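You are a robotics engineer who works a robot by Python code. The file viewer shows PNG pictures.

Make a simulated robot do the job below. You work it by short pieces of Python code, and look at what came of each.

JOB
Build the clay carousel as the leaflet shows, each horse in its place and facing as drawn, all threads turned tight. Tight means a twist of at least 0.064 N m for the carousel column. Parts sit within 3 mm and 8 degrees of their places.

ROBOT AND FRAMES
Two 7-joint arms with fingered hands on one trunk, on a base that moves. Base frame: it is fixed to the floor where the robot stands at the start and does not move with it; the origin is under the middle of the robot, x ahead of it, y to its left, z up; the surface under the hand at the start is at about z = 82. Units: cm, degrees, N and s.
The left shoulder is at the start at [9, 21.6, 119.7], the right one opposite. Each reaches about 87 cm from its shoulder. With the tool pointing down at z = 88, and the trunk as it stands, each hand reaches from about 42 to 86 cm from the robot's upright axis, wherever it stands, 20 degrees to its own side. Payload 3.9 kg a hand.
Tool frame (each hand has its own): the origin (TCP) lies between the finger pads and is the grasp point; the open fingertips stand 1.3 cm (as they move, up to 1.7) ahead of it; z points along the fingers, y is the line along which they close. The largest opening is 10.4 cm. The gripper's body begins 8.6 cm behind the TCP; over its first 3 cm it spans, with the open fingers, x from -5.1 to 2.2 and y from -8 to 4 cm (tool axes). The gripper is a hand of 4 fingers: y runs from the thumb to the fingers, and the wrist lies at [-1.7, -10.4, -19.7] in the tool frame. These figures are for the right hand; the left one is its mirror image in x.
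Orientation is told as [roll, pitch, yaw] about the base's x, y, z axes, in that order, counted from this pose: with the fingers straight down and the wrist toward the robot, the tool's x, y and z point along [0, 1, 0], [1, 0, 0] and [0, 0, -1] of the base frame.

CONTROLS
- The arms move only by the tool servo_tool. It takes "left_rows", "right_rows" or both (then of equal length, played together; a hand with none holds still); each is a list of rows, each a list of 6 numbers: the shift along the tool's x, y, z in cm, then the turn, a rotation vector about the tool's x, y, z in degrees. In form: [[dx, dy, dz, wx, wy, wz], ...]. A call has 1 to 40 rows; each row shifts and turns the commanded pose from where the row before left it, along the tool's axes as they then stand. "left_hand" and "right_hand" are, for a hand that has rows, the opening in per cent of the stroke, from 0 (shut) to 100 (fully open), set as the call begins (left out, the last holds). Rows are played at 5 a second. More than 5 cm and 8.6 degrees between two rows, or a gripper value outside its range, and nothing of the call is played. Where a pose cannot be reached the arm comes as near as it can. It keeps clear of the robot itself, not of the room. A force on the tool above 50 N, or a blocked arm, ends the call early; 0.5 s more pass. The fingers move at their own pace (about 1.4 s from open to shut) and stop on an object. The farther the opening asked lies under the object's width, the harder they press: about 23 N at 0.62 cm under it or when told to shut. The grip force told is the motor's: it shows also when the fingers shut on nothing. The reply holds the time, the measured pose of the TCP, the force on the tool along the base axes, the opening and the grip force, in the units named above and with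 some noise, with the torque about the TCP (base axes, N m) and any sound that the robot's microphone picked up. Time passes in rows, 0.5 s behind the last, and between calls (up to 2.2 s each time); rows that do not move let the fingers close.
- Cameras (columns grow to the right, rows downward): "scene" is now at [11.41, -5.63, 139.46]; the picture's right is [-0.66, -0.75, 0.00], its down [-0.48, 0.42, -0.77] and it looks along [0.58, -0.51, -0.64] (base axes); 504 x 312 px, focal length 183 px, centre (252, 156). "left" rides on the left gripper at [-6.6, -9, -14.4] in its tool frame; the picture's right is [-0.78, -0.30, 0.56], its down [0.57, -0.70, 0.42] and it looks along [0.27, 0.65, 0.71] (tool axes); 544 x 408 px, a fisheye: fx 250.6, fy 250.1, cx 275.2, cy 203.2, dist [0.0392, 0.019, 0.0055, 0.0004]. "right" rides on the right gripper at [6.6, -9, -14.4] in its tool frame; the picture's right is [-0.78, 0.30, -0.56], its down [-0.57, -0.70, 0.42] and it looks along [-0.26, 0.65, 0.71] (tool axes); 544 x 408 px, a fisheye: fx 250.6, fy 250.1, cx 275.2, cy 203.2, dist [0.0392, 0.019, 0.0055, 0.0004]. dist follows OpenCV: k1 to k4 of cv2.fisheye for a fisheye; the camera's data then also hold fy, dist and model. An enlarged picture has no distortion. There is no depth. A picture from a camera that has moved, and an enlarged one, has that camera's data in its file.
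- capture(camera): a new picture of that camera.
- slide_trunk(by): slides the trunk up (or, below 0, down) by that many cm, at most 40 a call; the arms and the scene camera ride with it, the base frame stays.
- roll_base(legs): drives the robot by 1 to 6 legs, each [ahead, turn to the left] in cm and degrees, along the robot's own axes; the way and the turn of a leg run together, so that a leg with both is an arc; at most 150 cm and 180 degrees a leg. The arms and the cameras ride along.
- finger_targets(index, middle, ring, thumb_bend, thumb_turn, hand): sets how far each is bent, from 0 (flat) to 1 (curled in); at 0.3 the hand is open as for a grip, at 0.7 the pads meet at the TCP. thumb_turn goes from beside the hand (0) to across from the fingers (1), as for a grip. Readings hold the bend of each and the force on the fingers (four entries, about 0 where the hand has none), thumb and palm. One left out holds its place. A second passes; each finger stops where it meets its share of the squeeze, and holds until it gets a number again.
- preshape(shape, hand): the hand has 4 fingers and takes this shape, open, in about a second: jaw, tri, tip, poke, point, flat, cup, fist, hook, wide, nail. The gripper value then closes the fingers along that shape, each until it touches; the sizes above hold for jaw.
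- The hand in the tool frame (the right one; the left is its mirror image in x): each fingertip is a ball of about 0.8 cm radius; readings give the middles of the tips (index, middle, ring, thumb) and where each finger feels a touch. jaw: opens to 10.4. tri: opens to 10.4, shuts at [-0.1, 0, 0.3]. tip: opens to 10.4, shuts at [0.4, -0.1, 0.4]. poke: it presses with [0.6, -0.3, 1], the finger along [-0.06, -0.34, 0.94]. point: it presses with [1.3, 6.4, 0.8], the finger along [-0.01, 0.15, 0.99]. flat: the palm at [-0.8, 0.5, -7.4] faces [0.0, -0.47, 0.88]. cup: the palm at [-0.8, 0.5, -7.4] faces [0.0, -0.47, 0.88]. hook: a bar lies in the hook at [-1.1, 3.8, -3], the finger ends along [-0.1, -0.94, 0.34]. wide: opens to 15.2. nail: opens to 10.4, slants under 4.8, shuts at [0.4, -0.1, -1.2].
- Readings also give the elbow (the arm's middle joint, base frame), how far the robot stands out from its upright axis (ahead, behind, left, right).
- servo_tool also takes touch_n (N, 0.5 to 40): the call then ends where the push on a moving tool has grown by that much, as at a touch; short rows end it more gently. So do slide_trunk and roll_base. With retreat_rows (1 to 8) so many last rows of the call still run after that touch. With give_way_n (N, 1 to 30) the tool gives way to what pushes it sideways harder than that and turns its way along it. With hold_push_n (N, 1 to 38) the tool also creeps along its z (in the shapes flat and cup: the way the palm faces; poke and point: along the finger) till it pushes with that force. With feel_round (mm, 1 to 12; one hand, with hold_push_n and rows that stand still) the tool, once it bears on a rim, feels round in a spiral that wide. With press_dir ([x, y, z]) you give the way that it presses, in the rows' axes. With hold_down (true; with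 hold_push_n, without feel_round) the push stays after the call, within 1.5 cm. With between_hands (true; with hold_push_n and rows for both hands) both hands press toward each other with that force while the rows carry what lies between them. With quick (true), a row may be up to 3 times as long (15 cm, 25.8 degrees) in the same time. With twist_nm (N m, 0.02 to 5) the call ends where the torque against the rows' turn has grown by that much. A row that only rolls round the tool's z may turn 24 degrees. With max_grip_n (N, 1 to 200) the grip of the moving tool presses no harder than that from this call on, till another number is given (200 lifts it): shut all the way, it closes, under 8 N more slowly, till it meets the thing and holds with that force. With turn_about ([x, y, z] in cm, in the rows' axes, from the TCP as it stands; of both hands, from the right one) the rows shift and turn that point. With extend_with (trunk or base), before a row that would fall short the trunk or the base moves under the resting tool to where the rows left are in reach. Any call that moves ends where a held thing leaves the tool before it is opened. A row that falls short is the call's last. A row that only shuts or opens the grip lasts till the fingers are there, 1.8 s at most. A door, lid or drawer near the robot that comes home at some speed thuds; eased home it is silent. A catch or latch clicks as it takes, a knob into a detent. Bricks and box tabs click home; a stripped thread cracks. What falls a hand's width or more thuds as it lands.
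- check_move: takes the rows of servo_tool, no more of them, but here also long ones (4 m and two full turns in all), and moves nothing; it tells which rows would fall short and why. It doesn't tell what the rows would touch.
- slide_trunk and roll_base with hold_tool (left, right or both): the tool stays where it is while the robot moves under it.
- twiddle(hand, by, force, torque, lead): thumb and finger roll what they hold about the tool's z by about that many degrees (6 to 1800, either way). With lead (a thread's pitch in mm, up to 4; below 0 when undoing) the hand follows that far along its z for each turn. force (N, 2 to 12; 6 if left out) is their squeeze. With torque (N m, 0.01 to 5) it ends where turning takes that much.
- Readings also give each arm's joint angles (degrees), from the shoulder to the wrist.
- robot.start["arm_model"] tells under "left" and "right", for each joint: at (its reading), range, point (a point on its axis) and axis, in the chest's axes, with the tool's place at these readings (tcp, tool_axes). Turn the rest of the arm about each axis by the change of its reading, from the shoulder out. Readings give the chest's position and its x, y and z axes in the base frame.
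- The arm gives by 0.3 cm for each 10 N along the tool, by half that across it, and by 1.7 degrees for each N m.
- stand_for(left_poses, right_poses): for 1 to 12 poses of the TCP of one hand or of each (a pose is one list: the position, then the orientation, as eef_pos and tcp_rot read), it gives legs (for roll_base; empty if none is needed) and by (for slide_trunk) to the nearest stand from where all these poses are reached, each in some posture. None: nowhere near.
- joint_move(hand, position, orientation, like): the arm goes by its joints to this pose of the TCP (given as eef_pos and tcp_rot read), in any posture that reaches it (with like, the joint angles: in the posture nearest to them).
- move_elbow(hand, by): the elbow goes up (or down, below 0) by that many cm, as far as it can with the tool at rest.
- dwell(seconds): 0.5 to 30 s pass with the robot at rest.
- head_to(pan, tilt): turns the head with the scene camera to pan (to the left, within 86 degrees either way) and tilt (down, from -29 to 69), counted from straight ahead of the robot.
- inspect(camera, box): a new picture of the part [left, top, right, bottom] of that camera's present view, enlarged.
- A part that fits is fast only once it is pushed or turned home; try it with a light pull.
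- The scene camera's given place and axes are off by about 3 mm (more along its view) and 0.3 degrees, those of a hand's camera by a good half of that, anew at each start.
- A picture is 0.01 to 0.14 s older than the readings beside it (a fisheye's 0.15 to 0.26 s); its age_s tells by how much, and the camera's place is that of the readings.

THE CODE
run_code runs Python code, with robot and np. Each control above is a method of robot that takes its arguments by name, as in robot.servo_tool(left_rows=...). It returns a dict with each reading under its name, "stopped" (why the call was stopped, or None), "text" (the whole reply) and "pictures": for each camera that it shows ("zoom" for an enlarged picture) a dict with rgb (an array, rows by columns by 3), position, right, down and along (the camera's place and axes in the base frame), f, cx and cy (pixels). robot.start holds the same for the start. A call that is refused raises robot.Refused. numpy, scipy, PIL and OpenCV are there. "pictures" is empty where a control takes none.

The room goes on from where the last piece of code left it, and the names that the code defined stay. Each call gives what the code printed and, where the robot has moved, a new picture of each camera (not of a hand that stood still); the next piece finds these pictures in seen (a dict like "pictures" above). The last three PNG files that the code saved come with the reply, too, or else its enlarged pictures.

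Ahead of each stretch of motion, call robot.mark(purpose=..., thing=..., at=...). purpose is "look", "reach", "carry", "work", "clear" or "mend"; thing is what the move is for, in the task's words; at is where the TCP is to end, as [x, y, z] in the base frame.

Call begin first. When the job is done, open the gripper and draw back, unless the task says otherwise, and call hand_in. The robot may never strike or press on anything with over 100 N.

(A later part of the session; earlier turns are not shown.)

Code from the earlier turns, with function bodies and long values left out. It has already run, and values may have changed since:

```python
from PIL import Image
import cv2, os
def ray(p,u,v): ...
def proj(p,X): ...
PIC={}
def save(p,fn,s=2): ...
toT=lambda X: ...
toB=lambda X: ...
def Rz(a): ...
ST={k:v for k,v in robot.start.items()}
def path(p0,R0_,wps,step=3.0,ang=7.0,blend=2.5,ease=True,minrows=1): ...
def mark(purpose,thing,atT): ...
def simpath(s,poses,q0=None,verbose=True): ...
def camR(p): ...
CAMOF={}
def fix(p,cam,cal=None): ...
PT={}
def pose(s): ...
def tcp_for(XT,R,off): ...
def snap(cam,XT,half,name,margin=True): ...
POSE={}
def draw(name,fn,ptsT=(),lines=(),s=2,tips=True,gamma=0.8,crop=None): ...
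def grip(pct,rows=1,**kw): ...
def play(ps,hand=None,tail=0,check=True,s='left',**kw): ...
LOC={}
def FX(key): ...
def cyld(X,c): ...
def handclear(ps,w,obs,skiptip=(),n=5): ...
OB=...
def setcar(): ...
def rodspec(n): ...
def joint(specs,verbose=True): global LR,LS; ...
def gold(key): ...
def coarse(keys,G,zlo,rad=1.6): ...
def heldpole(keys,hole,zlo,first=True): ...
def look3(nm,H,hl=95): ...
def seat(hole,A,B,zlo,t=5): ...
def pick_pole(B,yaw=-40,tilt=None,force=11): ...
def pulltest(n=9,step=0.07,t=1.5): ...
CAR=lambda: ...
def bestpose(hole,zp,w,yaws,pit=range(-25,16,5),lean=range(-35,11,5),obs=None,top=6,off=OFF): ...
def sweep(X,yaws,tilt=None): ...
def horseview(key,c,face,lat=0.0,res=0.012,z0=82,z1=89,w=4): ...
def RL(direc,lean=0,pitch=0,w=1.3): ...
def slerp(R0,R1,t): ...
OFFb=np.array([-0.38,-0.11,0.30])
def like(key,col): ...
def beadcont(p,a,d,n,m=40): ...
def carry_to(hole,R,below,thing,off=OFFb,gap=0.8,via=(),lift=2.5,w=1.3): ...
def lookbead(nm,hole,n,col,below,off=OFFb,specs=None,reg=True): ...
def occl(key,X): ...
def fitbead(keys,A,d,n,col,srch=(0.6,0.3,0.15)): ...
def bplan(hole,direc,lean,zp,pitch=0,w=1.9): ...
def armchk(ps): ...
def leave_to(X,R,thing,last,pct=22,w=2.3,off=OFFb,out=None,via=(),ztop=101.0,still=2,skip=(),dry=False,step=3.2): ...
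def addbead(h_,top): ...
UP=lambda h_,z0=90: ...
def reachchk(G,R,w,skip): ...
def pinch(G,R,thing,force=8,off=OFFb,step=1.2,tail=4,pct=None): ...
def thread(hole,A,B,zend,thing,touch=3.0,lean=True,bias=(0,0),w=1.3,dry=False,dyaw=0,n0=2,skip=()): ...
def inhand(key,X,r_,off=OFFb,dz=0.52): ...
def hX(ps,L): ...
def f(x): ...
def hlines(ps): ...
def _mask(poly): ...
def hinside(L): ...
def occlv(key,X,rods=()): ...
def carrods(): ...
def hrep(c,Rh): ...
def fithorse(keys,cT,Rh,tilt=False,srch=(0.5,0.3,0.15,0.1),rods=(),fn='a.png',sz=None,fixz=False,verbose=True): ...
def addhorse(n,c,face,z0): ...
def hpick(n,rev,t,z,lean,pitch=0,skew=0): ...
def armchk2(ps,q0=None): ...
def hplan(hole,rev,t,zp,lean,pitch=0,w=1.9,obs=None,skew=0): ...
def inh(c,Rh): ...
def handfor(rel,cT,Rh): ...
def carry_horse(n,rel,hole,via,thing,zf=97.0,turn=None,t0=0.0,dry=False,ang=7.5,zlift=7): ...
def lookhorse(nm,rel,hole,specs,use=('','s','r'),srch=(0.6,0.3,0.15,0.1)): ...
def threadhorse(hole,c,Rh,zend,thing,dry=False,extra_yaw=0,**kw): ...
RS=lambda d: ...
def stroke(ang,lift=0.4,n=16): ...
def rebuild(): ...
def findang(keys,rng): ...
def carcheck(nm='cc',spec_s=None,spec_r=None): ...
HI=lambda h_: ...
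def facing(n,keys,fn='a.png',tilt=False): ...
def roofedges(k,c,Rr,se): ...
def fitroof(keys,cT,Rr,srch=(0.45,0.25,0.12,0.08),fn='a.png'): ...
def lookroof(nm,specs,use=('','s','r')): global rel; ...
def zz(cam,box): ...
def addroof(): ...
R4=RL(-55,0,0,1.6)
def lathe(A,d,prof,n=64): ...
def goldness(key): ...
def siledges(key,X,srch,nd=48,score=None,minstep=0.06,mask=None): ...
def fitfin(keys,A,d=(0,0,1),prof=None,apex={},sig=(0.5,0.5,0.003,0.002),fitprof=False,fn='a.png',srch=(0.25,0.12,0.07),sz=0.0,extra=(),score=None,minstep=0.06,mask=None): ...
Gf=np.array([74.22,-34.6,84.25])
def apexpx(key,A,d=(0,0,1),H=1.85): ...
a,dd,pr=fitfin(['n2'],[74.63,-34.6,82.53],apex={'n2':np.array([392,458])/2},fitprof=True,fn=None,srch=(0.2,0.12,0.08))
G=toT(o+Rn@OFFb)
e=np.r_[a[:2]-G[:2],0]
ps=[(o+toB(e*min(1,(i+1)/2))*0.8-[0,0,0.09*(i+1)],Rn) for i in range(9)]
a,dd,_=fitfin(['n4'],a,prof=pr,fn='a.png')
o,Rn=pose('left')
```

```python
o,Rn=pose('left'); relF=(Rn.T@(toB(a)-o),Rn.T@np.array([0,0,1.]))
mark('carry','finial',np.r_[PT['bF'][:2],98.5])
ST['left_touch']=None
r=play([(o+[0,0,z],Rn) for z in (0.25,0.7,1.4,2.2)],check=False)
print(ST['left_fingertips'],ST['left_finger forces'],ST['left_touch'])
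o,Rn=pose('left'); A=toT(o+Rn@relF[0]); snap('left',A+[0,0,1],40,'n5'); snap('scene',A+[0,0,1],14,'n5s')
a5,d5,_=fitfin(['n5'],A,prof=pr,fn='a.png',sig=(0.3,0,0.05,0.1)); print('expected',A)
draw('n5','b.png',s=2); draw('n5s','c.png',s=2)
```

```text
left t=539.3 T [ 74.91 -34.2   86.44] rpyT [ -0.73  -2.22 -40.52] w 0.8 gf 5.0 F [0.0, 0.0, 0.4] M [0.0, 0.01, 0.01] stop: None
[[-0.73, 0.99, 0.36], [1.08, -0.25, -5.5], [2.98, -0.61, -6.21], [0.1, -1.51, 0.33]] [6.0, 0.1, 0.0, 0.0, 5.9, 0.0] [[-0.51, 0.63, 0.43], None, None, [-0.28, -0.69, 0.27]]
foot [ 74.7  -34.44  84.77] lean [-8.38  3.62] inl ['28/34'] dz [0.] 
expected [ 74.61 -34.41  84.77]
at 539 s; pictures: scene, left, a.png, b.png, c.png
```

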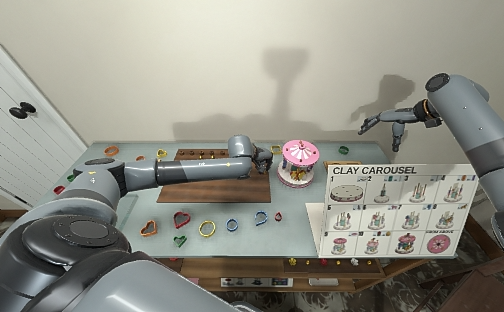

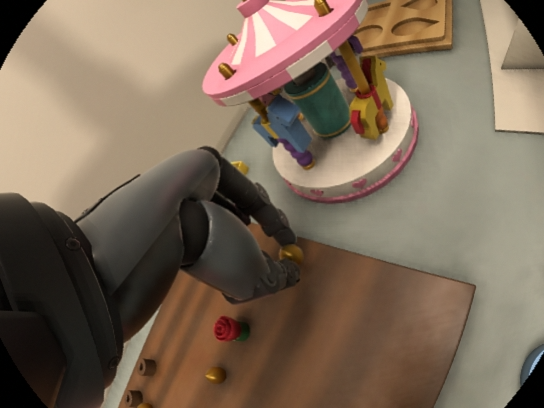

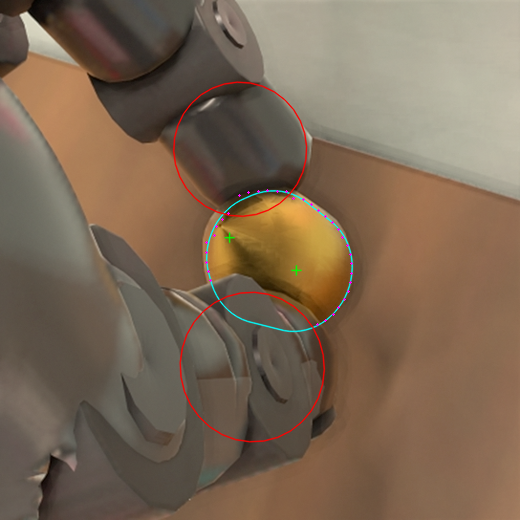

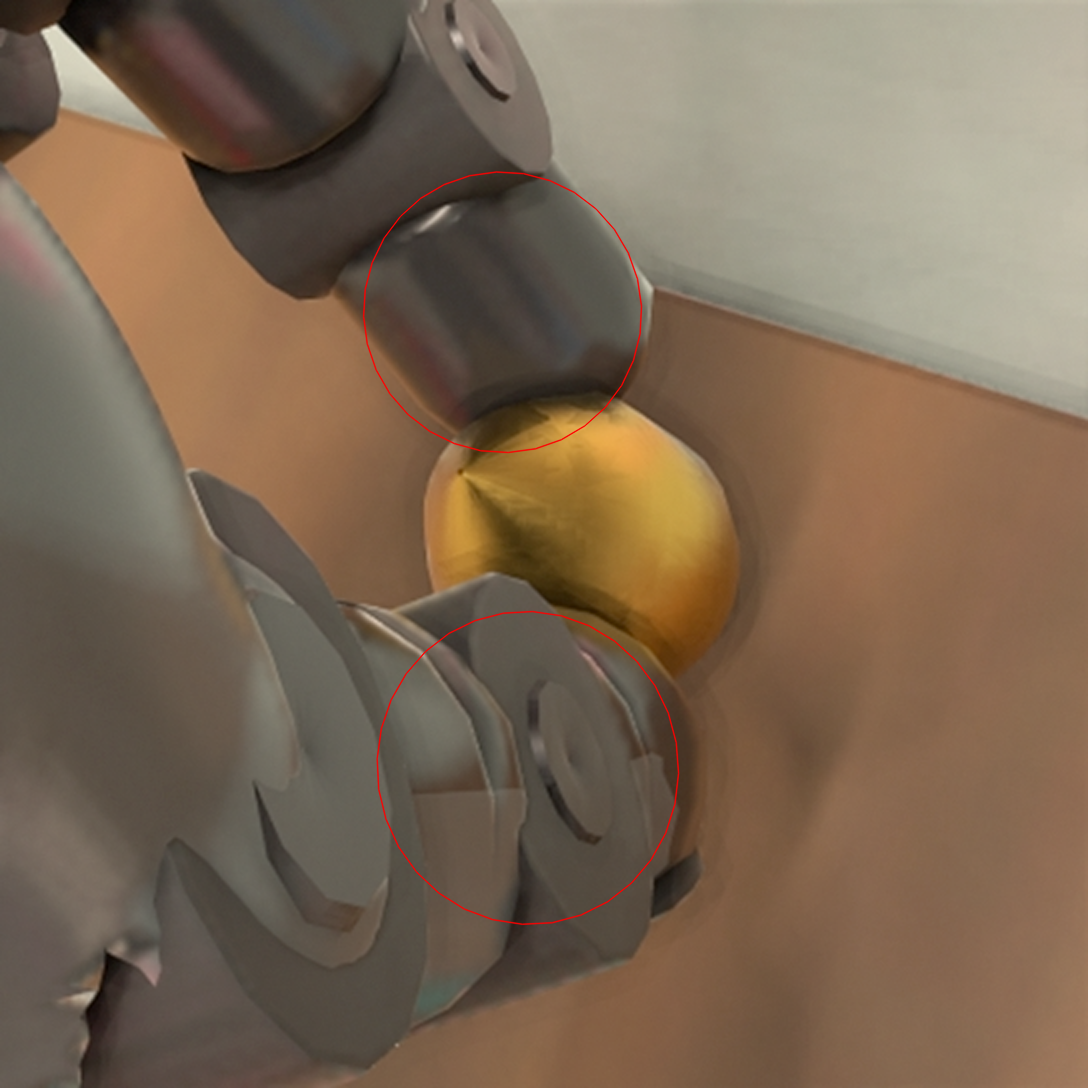

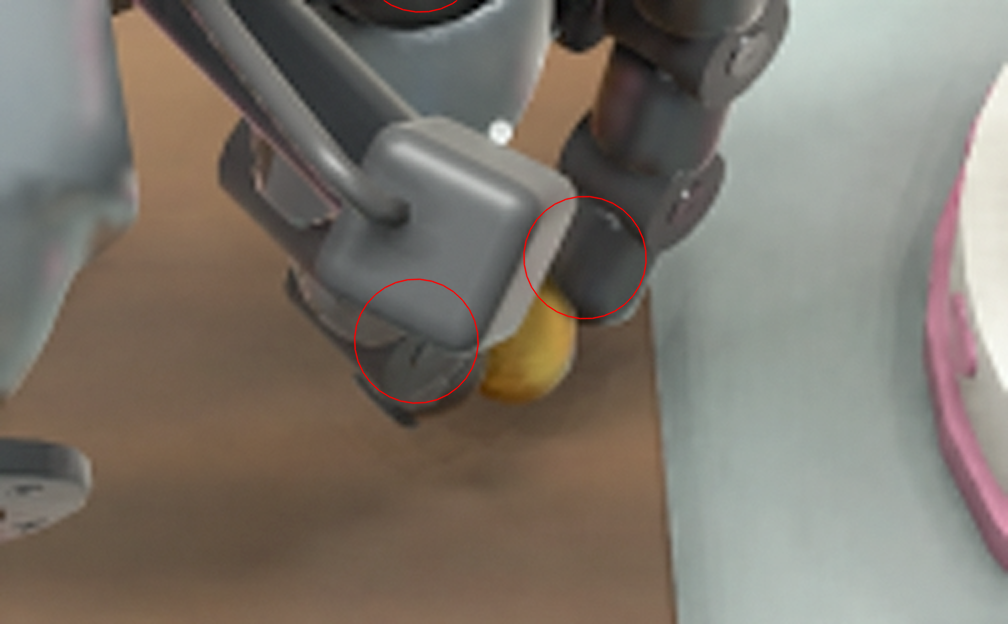

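```python
FP=[(0.74,0),(0.795,0.78),(0.57,1.33),(0.0,1.85)]
OB.pop('f4',None)
def carryfin(h,R,via,gap=1.0,top=96.4,thing='finial',dry=False,step=2.6,w=1.2,lift=()):
    o,Rn=pose('left'); A0=toT(o+Rn@relF[0]); H=PT[h]; off=relF[0]
    pts=[np.array(v,float) for v in via]+[np.r_[H[:2],top+gap+0.8],np.r_[H[:2],top+gap]]
    L=np.cumsum([np.linalg.norm(a-b) for a,b in zip([A0]+pts,pts)]); wps=[]
    for X,l in zip(pts,L): Rv=slerp(Rn,R,min(1,l/L[-2])); wps.append((tcp_for(X,Rv,off),Rv))
    o2=o+[0,0,lift[-1]] if lift else o
    ps=[(o+[0,0,z],Rn) for z in lift]+path(o2,Rn,wps,step=step,blend=3)
    G=np.array([toT(p+Rr@off) for p,Rr in ps[len(lift):]]); dmin={k:min(cyld(G+[0,0,dz],c).min() for dz in (0.8,1.2))-1.1 for k,c in OB.items()}
    print(len(ps),'load',sorted([(round(float(v),1),k) for k,v in dmin.items()])[:4],'hand',handclear(ps[len(lift):],w,OB,n=4)); simpath('left',ps)
    if dry: return ps
    mark('carry',thing,toT(ps[-1][0])); ST['left_touch']=None
    r=play(ps,tail=2); print(ST['left_fingertips'],ST['left_finger forces'],ST['left_touch']); return r
o,Rn=pose('left'); Rp=Rz(8)@Rn
r=carryfin('bF',Rp,[(74.7,-34.8,94),(75.6,-38.2,98.4)])
def lookfin(nm,h,z=96.9):
    X=np.r_[PT[h][:2],z]; snap('left',X+[0,0,0.6],48,nm); snap('scene',X,10,nm+'s'); snap('right',X,16,nm+'r')
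    snap('left',PT['bC']+[0,0,11],135,nm+'w')
    LOC[nm+'s']=LOC['f1s']; LOC[nm+'r']=LOC['f1r']
    o,Rn=pose('left'); A=toT(o+Rn@relF[0]); print('foot by arm',A)
    ims=[]
    for k in (nm,nm+'s',nm+'r'):
        H_,W_=PIC[k]['rgb'].shape[:2]; im=draw(k,None,[np.r_[PT[h][:2],96.4],A],s=520/H_,tips=False); ims.append(im[:520,max(0,(im.shape[1]-520)//2):][:,:520])
    Image.fromarray(np.hstack(ims)).save('a.png'); draw(nm+'w','b.png',s=1.5,tips=False)
lookfin('n6','bF')
```

```text
10 load [(0.6, 'PbF'), (1.6, 'roof'), (1.8, 'cone0'), (1.8, 'cone1')] hand {'PbF': (1.65, 'thumT'), 'cone3': (2.14, 'indeT'), 'cone2': (2.15, 'indeT'), 'cone4': (2.19, 'indeT')}
ikerr 0.02 {'fore': 8.6, 'wr': 10.1, 'hand': 15.0, 'cam': 8.9, 'fing': 17.3, 'parts': 14.1, 'wall': 25.1, 'elbowdeg': 99.0} q [ 51.  50. -53. 104.  40. -68.  54.]
left t=541.7 T [ 77.53 -42.85  98.86] rpyT [ -0.61  -2.03 -32.47] w 0.81 gf 5.2 F [0.0, -0.1, -1.4] M [0.02, 0.0, -0.05] stop: None
[[-0.73, 0.99, 0.36], [1.08, -0.25, -5.5], [2.98, -0.61, -6.21], [-0.05, -1.54, 0.3]] [6.0, 0.0, 0.0, 0.0, 6.0, 0.1] [[-0.61, 0.62, 0.42], None, None, [-0.16, -0.86, 0.29]]
foot by arm [ 77.26 -43.09  97.19]
at 542 s; pictures: scene, left, a.png, b.png
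```

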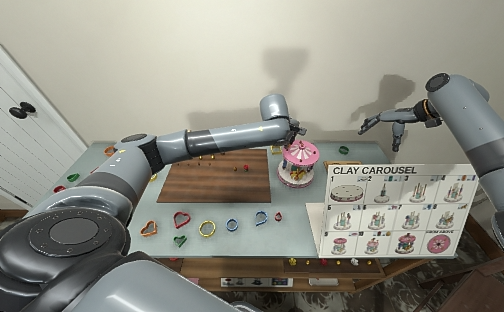

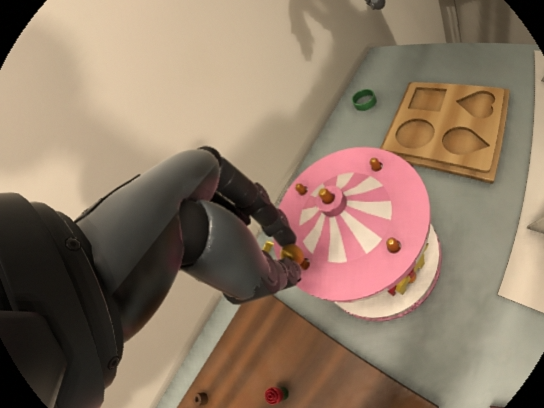

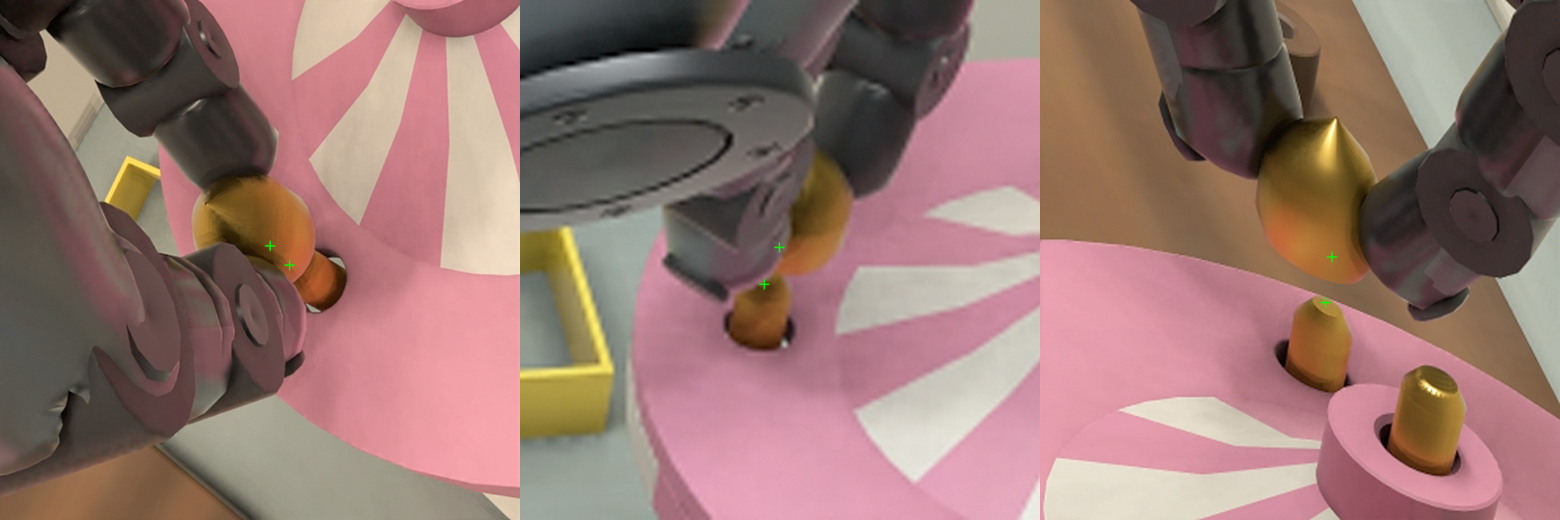

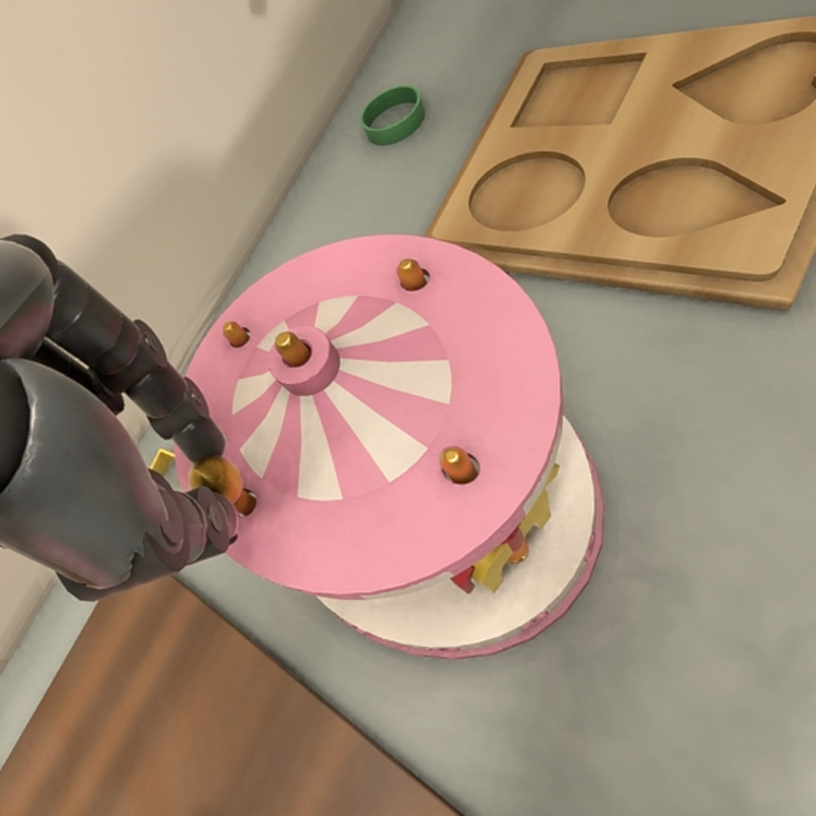

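```python
PP=[(0.41,0),(0.41,0.55),(0.23,0.9)]
def shiftcam(k,dT):
    """correct a picture so that things in it come out shifted by dT (table frame)"""
    p=fix(PIC[k],CAMOF[k]); l=np.array(LOC.get(k,np.zeros(6)),float).copy(); l[:3]+=camR(p).T@toB(np.array(dT,float)); LOC[k]=l
def regpole(k,h,prof=PP,z0=95.5,fn=None):
    H=np.r_[PT[h][:2],z0]; p=FX(k); u0=proj(p,toB(H)); u1=proj(p,toB(H+[0,0,1])); e=(u1-u0); L=e@e
    m=lambda key,uv:((uv-u0)@e)/L>0.0
    a,_,_=fitfin([k],H,prof=prof,fn=fn,srch=(0.2,0.1,0.06),mask=m); shiftcam(k,H-a)
def findapex(k,A,d,H=1.85,rad=0.25):
    return proj(FX(k),toB(np.array(A)+np.array(d)*H))
regpole('n6r','bF',fn='b.png'); regpole('n6s','bF',fn='c.png')
c,Rr=fitroof(['n6w'],np.array([76.45,-48.12,95.5]),80.2,fn='a.png')
```

```text
foot [ 77.3  -43.15  95.5 ] lean [-0.02  0.01] inl ['20/30'] dz [-0.] 
foot [ 77.13 -42.97  95.5 ] lean [-0. -0.] inl ['13/20'] dz [-0.] 
roof [ 76.6  -48.13  95.28] angle 80.39 lean [-0.1   0.35] inl ['126/144'] dz [-0.]
at 542 s; pictures: b.png, c.png, a.png
```

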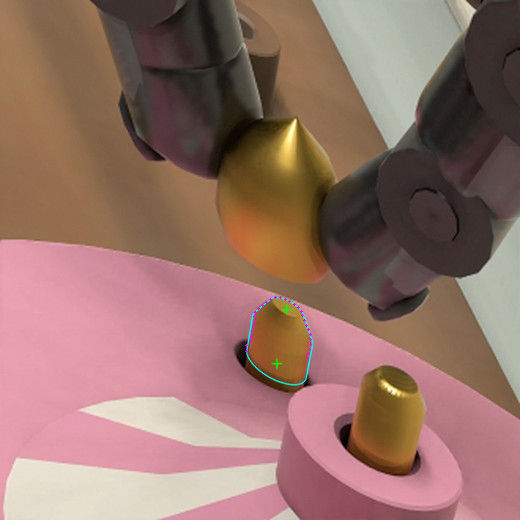

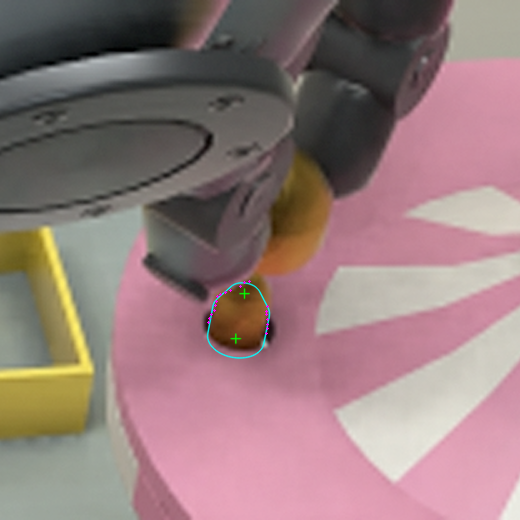

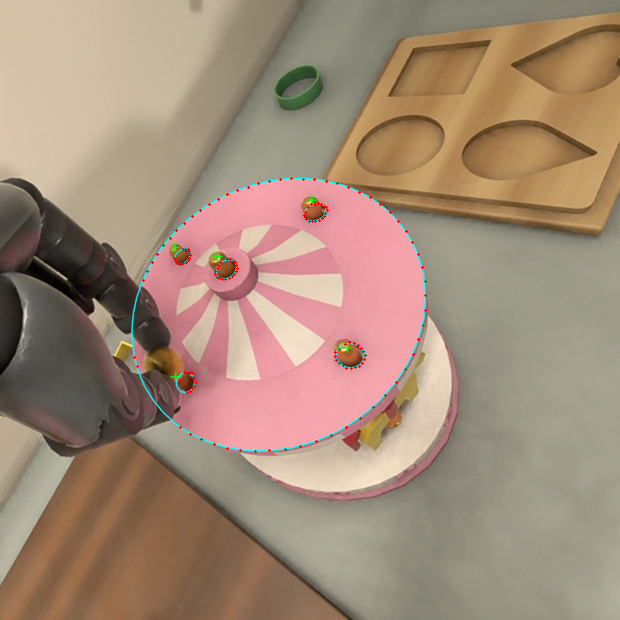

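```python
def px_transfer(k0,uv,k1):
    """same ray of the riding camera, in another enlarged picture"""
    p0=fix(PIC[k0],'left'); p1=fix(PIC[k1],'left'); o0,R0=POSE[k0]; o1,R1=POSE[k1]
    O,D=ray(p0,*uv); X=R0.T@(O+D*17.5-o0); return proj(p1,o1+R1@X)
apL=px_transfer('n5',np.array([462,472])/2,'n6'); print(apL*520/544)
shiftcam('n6',np.array([76.42,-48.13,95.55])-c)
o,Rn=pose('left'); A=toT(o+Rn@relF[0])+[-0.18,0,0.27]
a6,d6,pr6=fitfin(['n6','n6r','n6s'],A,apex={'n6':apL,'n6r':np.array([296,118])*544/520},sig=(0.5,0,0.3,0.1),sz=0.05,fitprof=True,extra=[np.r_[PT['bF'][:2],96.4],np.r_[PT['bF'][:2],95.5]],srch=(0.3,0.15,0.08,0.06))
print('pole',PT['bF'],'to go',PT['bF'][:2]-a6[:2])
```

```text
[204.26 205.21]
foot [ 76.98 -43.13  97.51] lean [-0.91  0.68] inl ['20/26', '31/34', '13/17'] dz [ 0.   -0.16  0.18] [[0.61, 0.0], [0.82, 0.8], [0.6, 1.32], [0.0, 1.94]]
pole [ 77.33 -42.99  84.33] to go [0.35 0.13]
at 542 s; pictures: a.png
```

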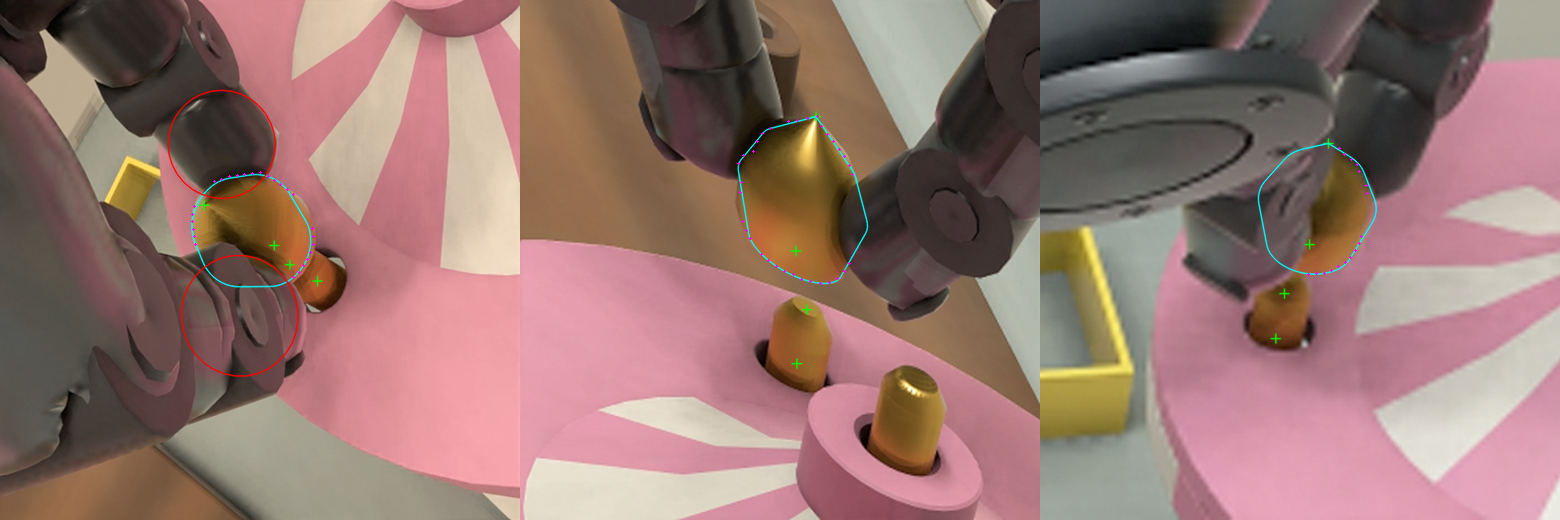

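```python
FP=[(0.65,0),(0.81,0.78),(0.59,1.32),(0.0,1.92)]
o,Rn=pose('left'); dv=toB(np.array([0.30,0.12,-0.72]))
mark('carry','finial',toT(o+dv)-[0,0,1.2])
r=play([(o+dv*[0.6,0.6,0.3],Rn),(o+dv*[1,1,0.7],Rn),(o+dv,Rn)],tail=1,touch_n=2,check=False)
def measfin(nm,h,A,apR=None,k0=None,useS=True,prof=None,top=96.4,z0=95.5,pp=None):
    X=np.r_[PT[h][:2],top+0.3]; snap('left',X+[0,0,0.6],48,nm); snap('scene',X,10,nm+'s'); snap('right',X,16,nm+'r'); snap('left',PT['bC']+[0,0,11],135,nm+'w')
    LOC[nm+'s']=LOC[k0+'s'].copy(); LOC[nm+'r']=LOC[k0+'r'].copy(); LOC.pop(nm,None); LOC.pop(nm+'w',None)
    c,Rr=fitroof([nm+'w'],np.array([76.45,-48.12,95.5]),80.2,fn='b.png'); shiftcam(nm,np.r_[PT['bC'][:2],95.55]-c)
    ap={nm:px_transfer(APK,APX,nm)}
    a,d,_=fitfin([nm,nm+'r']+([nm+'s'] if useS else []),A,apex=ap,prof=prof,sig=(0.5,0,0.3,0.03),sz=0.1,extra=[np.r_[PT[h][:2],top],np.r_[PT[h][:2],z0]],srch=(0.25,0.12,0.07))
    print('to go',PT[h][:2]-a[:2],'gap %.2f'%(a[2]-top)); return a,d
APK,APX='n5',np.array([462,472])/2
a7,d7=measfin('n7','bF',a6+toT(dv),k0='n6')
```

```text
left t=542.9 T [ 78.   -42.79  98.28] rpyT [ -0.6   -2.06 -32.51] w 0.81 gf 4.9 F [0.4, -1.0, -0.4] M [0.0, 0.01, -0.01] stop: None
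roof [ 76.67 -48.23  95.37] angle 80.28 lean [-0.04  0.17] inl ['117/141'] dz [-0.]
foot [ 77.39 -42.99  96.95] lean [-2.07  1.29] inl ['27/31', '25/36', '14/20'] dz [ 0.01 -0.25  0.11] 
to go [-0.06 -0.01] gap 0.55
at 543 s; pictures: scene, left, b.png, a.png
```

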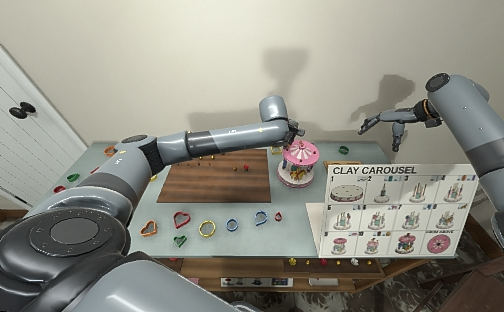

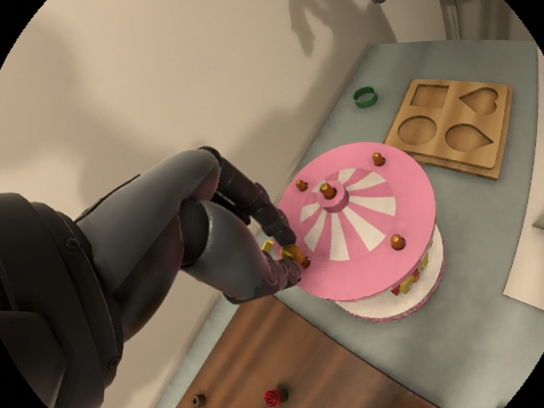

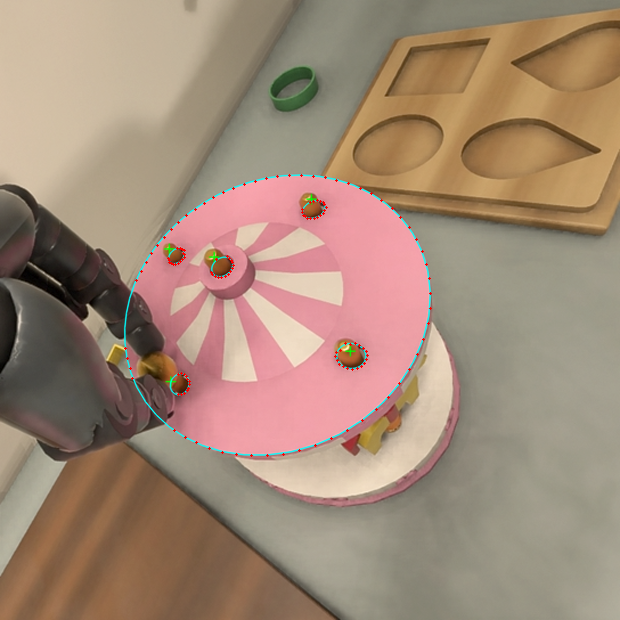

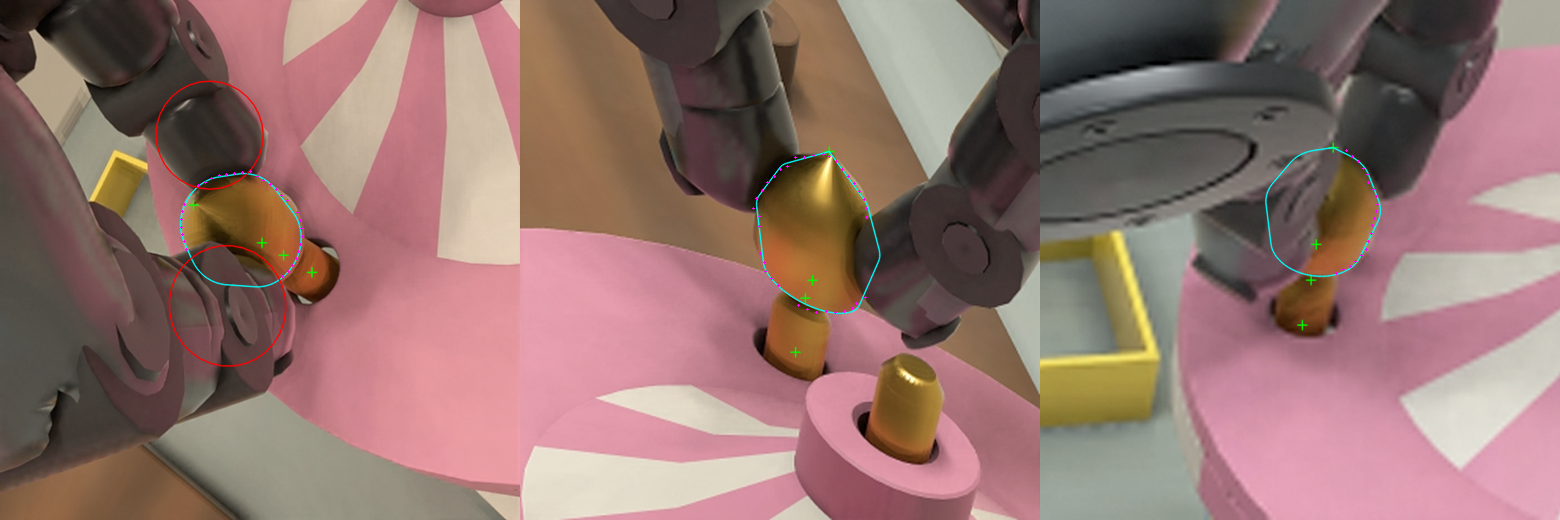

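```python
o,Rn=pose('left'); z7=o[2]; e=toB(np.array([-0.06,0,0]))
zs=np.arange(1,10)*0.18
mark('carry','finial',toT(o)-[0,0,1.4])
ST['left_touch']=None
r=play([(o+e-[0,0,z],Rn) for z in zs],touch_n=2.5,check=False)
print('sank %.2f'%(z7-pose('left')[0][2]),ST['left_fingertips'],ST['left_finger forces'],ST['left_touch'])
def peek(nm,h,k0,z=96.6,hr=16):
    X=np.r_[PT[h][:2],z]; snap('left',X+[0,0,0.2],48,nm); snap('scene',X,10,nm+'s'); snap('right',X,hr,nm+'r')
    LOC[nm+'s']=LOC[k0+'s'].copy(); LOC[nm+'r']=LOC[k0+'r'].copy(); ims=[]
    for k in (nm,nm+'s',nm+'r'):
        H_,W_=PIC[k]['rgb'].shape[:2]; im=draw(k,None,[],s=520/H_,tips=False); ims.append(im[:520,max(0,(im.shape[1]-520)//2):][:,:520])
    Image.fromarray(np.hstack(ims)).save('b.png')
peek('n8','bF','n7')
fitfin(['n8r'],np.r_[PT['bF'][:2],a7[2]-0.25-(z7-pose('left')[0][2])],sig=(0.03,0,0.5,0.03),extra=[np.r_[PT['bF'][:2],95.5]]);
```

```text
left t=545.7 T [ 77.81 -42.71  96.74] rpyT [ -0.59  -2.1  -32.44] w 0.81 gf 5.1 F [0.4, -0.1, 1.2] M [-0.02, 0.0, -0.01] stop: stopped in row 9 (left hand): the force on the tool changed by as much as was asked; the commanded pose now lies on the row's line, as far along as the tool got
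["stopped in row 9 (left hand): the force on the tool changed by as much as was asked; the commanded pose now lies on the row's line, as far along as the tool got"]
sank 1.54 [[-0.73, 0.99, 0.36], [1.08, -0.25, -5.5], [2.98, -0.61, -6.21], [-0.05, -1.54, 0.3]] [6.3, 0.1, 0.0, 0.0, 6.1, 0.1] [[-0.58, 0.62, 0.41], None, None, [-0.22, -0.76, 0.36]]
foot [ 77.28 -42.97  95.24] lean [0.35 3.14] inl ['26/32'] dz [-0.]
at 546 s; pictures: scene, left, b.png, a.png
```

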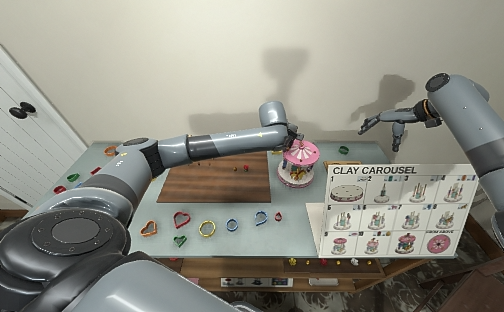

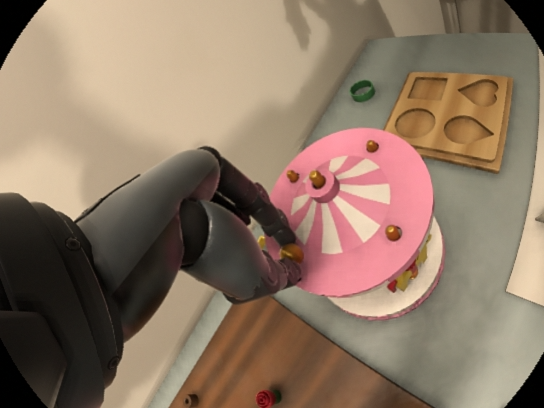

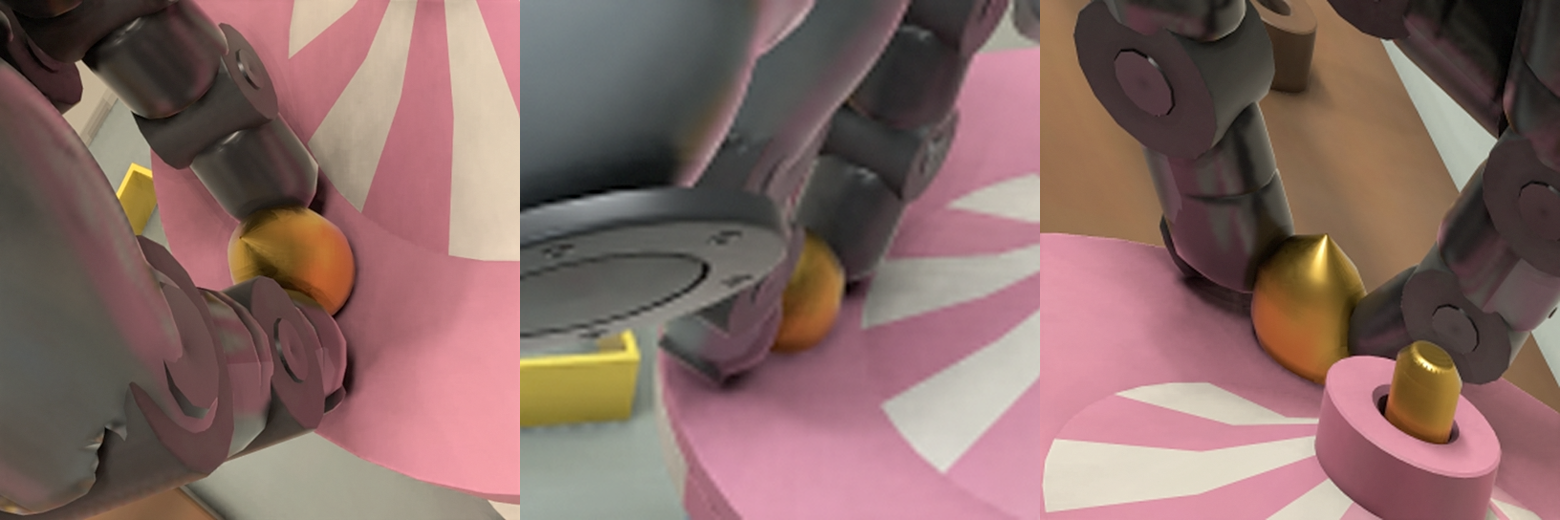

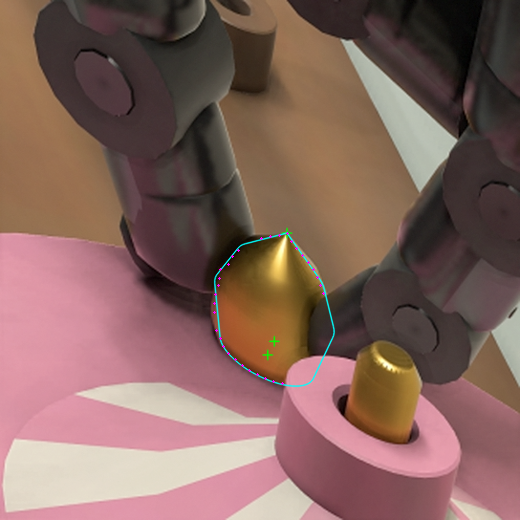

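```python
o,Rn=pose('left'); mark('work','finial',toT(o)-[0,0,0.3]); ST['left_touch']=None
r=play([(o-[0,0,0.06*(i+1)],Rn) for i in range(8)],hand=0,max_grip_n=9,touch_n=6,check=False)
print('sank %.2f'%(o[2]-pose('left')[0][2]),ST['left_fingertips'],ST['left_finger forces'],ST['left_touch']); print(r['text'])
peek('n9','bF','n7')
fitfin(['n9r'],np.r_[PT['bF'][:2],95.24],sig=(0.03,0,0.5,0.03),extra=[np.r_[PT['bF'][:2],95.5]]);
```

```text
left t=547.8 T [ 77.75 -42.88  96.76] rpyT [ -0.67  -2.31 -32.52] w 0.82 gf 8.7 F [0.4, -0.6, 1.7] M [-0.01, 0.01, 0.0] stop: stopped in row 8 (left hand): the force on the tool changed by as much as was asked; the commanded pose now lies on the row's line, as far along as the tool got
["stopped in row 8 (left hand): the force on the tool changed by as much as was asked; the commanded pose now lies on the row's line, as far along as the tool got"]
sank -0.02 [[-0.73, 0.99, 0.36], [1.07, -0.25, -5.65], [2.93, -0.43, -6.38], [0.06, -1.33, 0.31]] [10.4, 0.0, 0.0, 0.1, 10.0, 0.0] [[-0.62, 0.65, 0.42], None, None, [-0.22, -0.81, 0.34]]
clock: 547.8
left_eef_pos: [52.43, -71.73, 96.74]
left_tcp_rot: [-0.7, -2.2, -57.4]
left_contact_force: [0.4, -0.6, 1.7]
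left_moment: [-0.01, 0.01, 0.0]
left_grip_width: 0.82
left_grip_force: 8.7
left_shape: tip
left_bend: [0.67, 1.0, 1.0, 0.66, 1.0]
left_finger forces: [10.4, 0.0, 0.0, 0.1, 10.0, 0.0]
left_fingertips: [[-0.73, 0.99, 0.36], [1.07, -0.25, -5.65], [2.93, -0.43, -6.38], [0.06, -1.33, 0.31]]
left_touch: [[-0.62, 0.65, 0.42], -, -, [-0.22, -0.81, 0.34]]
left_joint angles: [49.2, 49.2, -54.1, 102.6, 37.6, -66.1, 54.1]
left_elbow: [49.12, -26.31, 112.8]
right_eef_pos: [36.71, -98.48, 103.07]
right_tcp_rot: [-0.1, 0.2, 10.3]
right_contact_force: [-0.9, 0.1, 0.0]
right_moment: [-0.02, 0.03, 0.02]
right_grip_width: 10.36
right_grip_force: 0.1
right_shape: jaw
right_bend: [0.3, 0.3, 0.3, 0.3, 0.98]
right_finger forces: [0.1, 0.1, 0.0, 0.1, 0.0, 0.0]
right_fingertips: [[1.18, 5.92, 0.31], [-1.08, 6.03, 0.4], [-3.5, 6.0, -0.01], [0.03, -6.03, 0.1]]
right_joint angles: [71.5, 34.1, -38.9, 46.3, 85.2, -73.5, -42.0]
right_elbow: [1.6, -77.29, 119.64]
left joints allow a turn about the tool's z of: [120.0, -130.0]
trunk travel left (down, up): [-68.3, 25.7]
robot x, y, heading: [0.84, -30.35, -48.9]
stands out: [82.8, 24.4, 46.8, 37.8]
chest position: [0.42, -30.12, 122.94]
chest axes: [[0.6588, -0.7523, 0.0002], [0.7523, 0.6588, 0.0], [-0.0001, 0.0001, 1.0]]
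head pan, tilt: [24.0, 45.0]
stops so far: 1
stopped in row 8 (left hand): the force on the tool changed by as much as was asked; the commanded pose now lies on the row's line, as far along as the tool got
foot [ 77.13 -42.98  95.36] lean [0.63 0.1 ] inl ['29/33'] dz [0.]
at 548 s; pictures: scene, b.png, a.png
```

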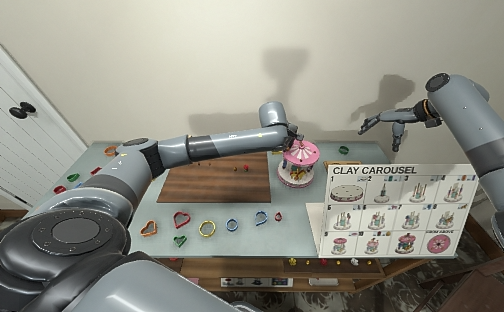

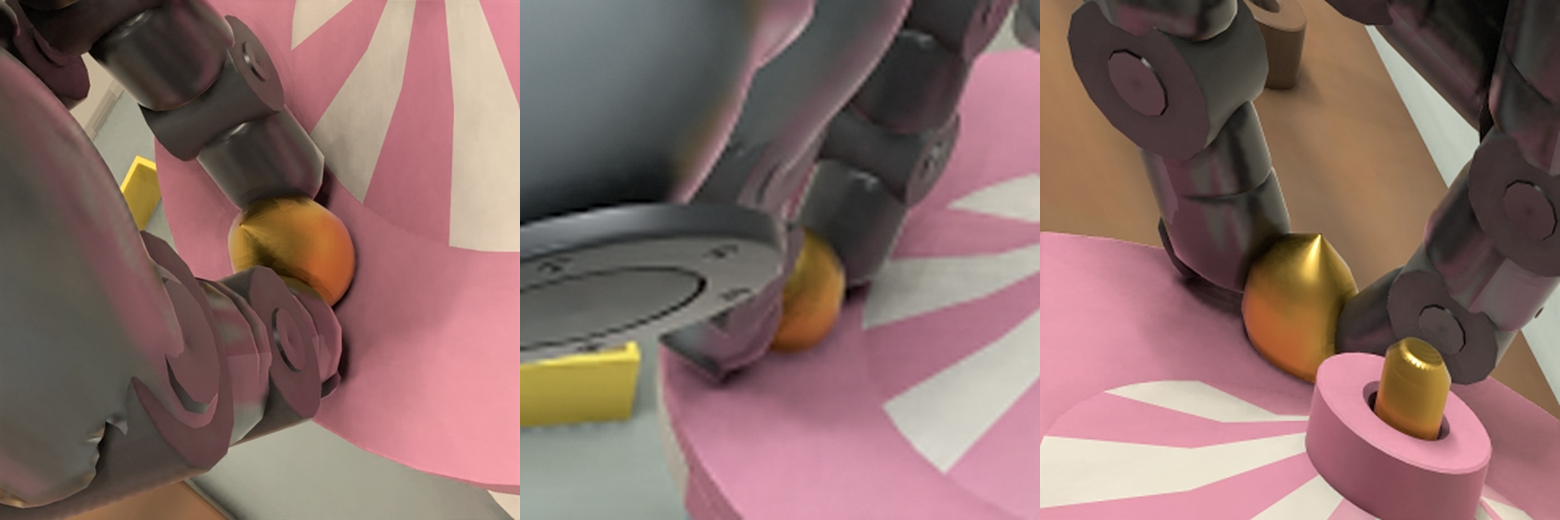

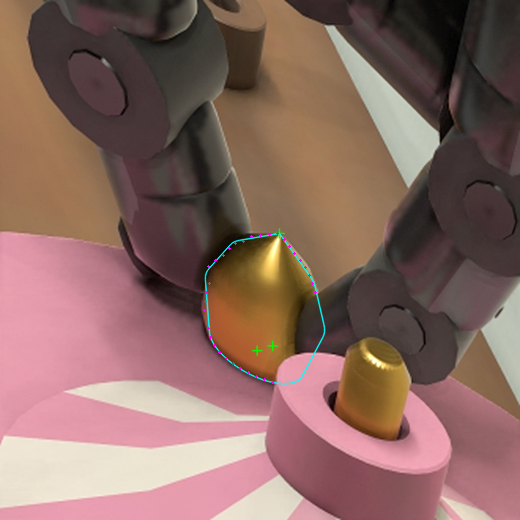

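```python
mark('work','finial',toT(pose('left')[0])+[0,0,0.4]); ST['left_touch']=None
r=pulltest(n=8,step=0.07,t=1.5); print(ST['left_fingertips'],ST['left_finger forces'],ST['left_touch'])
peek('n10','bF','n7')
fitfin(['n10r'],np.r_[PT['bF'][:2],95.4],sig=(0.1,0,0.5,0.03),extra=[np.r_[PT['bF'][:2],95.5]]);
```

```text
left t=549.9 T [ 77.86 -42.63  97.23] rpyT [ -0.72  -2.23 -32.44] w 0.82 gf 9.1 F [-0.2, -0.3, 0.7] M [0.01, 0.02, -0.01] stop: None
rose 0.47 NO STOP
[[-0.73, 0.99, 0.36], [1.07, -0.25, -5.65], [2.93, -0.43, -6.38], [-0.12, -1.45, 0.24]] [10.2, 0.1, 0.0, 0.1, 10.2, 0.0] [[-0.56, 0.61, 0.38], None, None, [-0.22, -0.83, 0.3]]
foot [ 77.13 -42.98  95.64] lean [ 3.74 -0.57] inl ['22/32'] dz [0.]
at 550 s; pictures: scene, left, b.png, a.png
```

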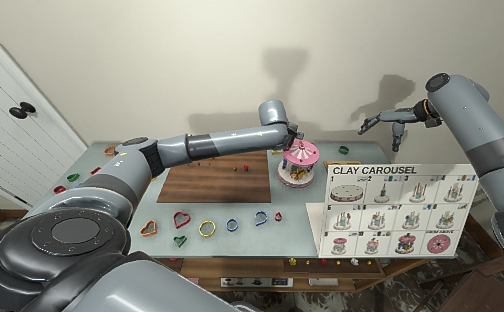

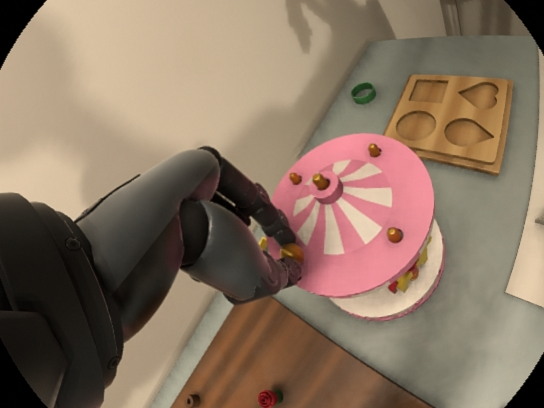

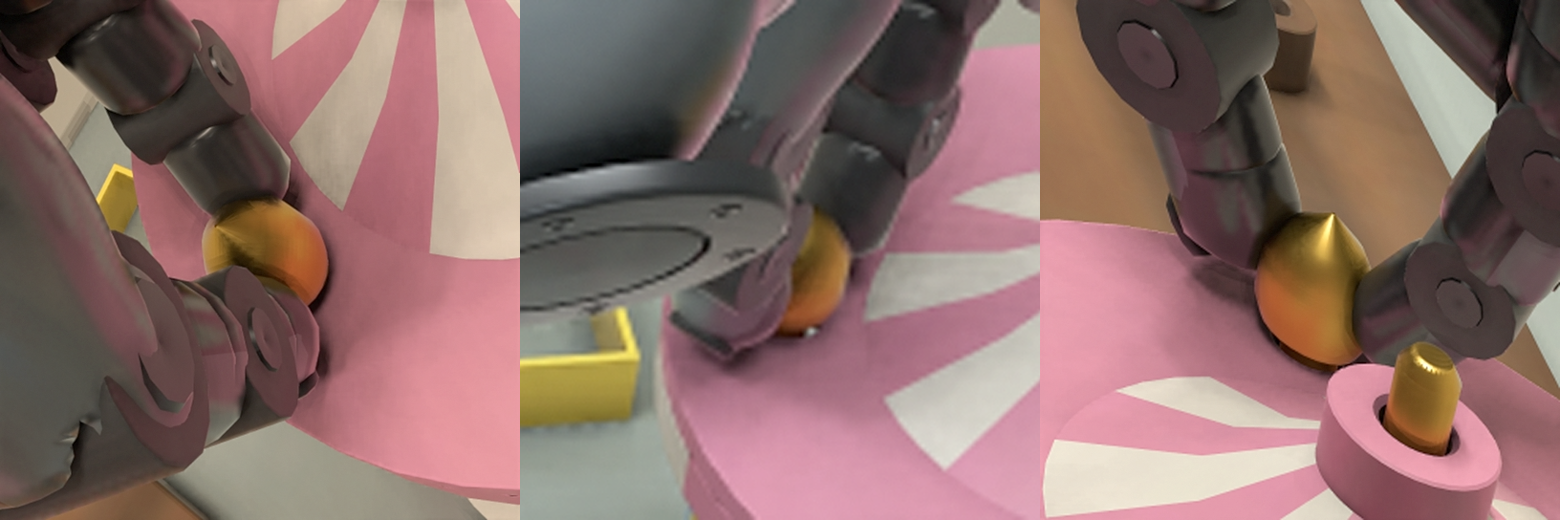

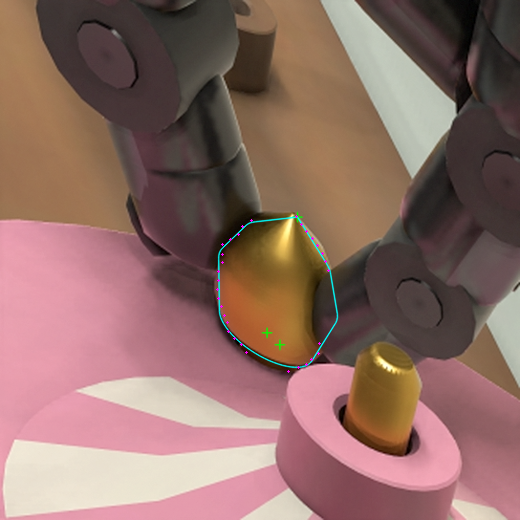

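```python
def onpinchplane(k,uv,A,direc):
    O,D=ray(FX(k),*uv); O=toT(O); D=toT(D); l=np.array([np.cos(np.radians(direc)),np.sin(np.radians(direc)),0]); n=np.array([-l[1],l[0],0])
    X=O+D*((A-O)@n)/(D@n); return np.array([(X-A)@l,X[2]-A[2]])
A=a6+[0,0,-0.16]
for uv in [(135,150),(160,160),(125,100),(372,318),(400,316),(428,296)]:
    print(uv,onpinchplane('n6r',np.array(uv)*544/520,A,-47))
draw('n6r','a.png',s=2,tips=False,gamma=0.6)
ims=[cv2.resize(np.array(PIC[k]['rgb']),(520,int(520*PIC[k]['rgb'].shape[0]/PIC[k]['rgb'].shape[1]))) for k in ['pan2','pan3','pan4']]
print([i.shape for i in ims]); Image.fromarray(np.hstack(ims)).save('b.png')
c_=zz('scene',[395,172,470,206]); save(c_,'c.png',2)
```

```text
(135, 150) [-2.02 -0.04]
(160, 160) [-1.68  0.08]
(125, 100) [-2.22  0.52]
(372, 318) [1.43 0.04]
(400, 316) [1.79 0.35]
(428, 296) [2.09 0.91]
[(520, 520, 3), (520, 520, 3), (520, 520, 3)]
at 550 s; pictures: a.png, b.png, c.png
```

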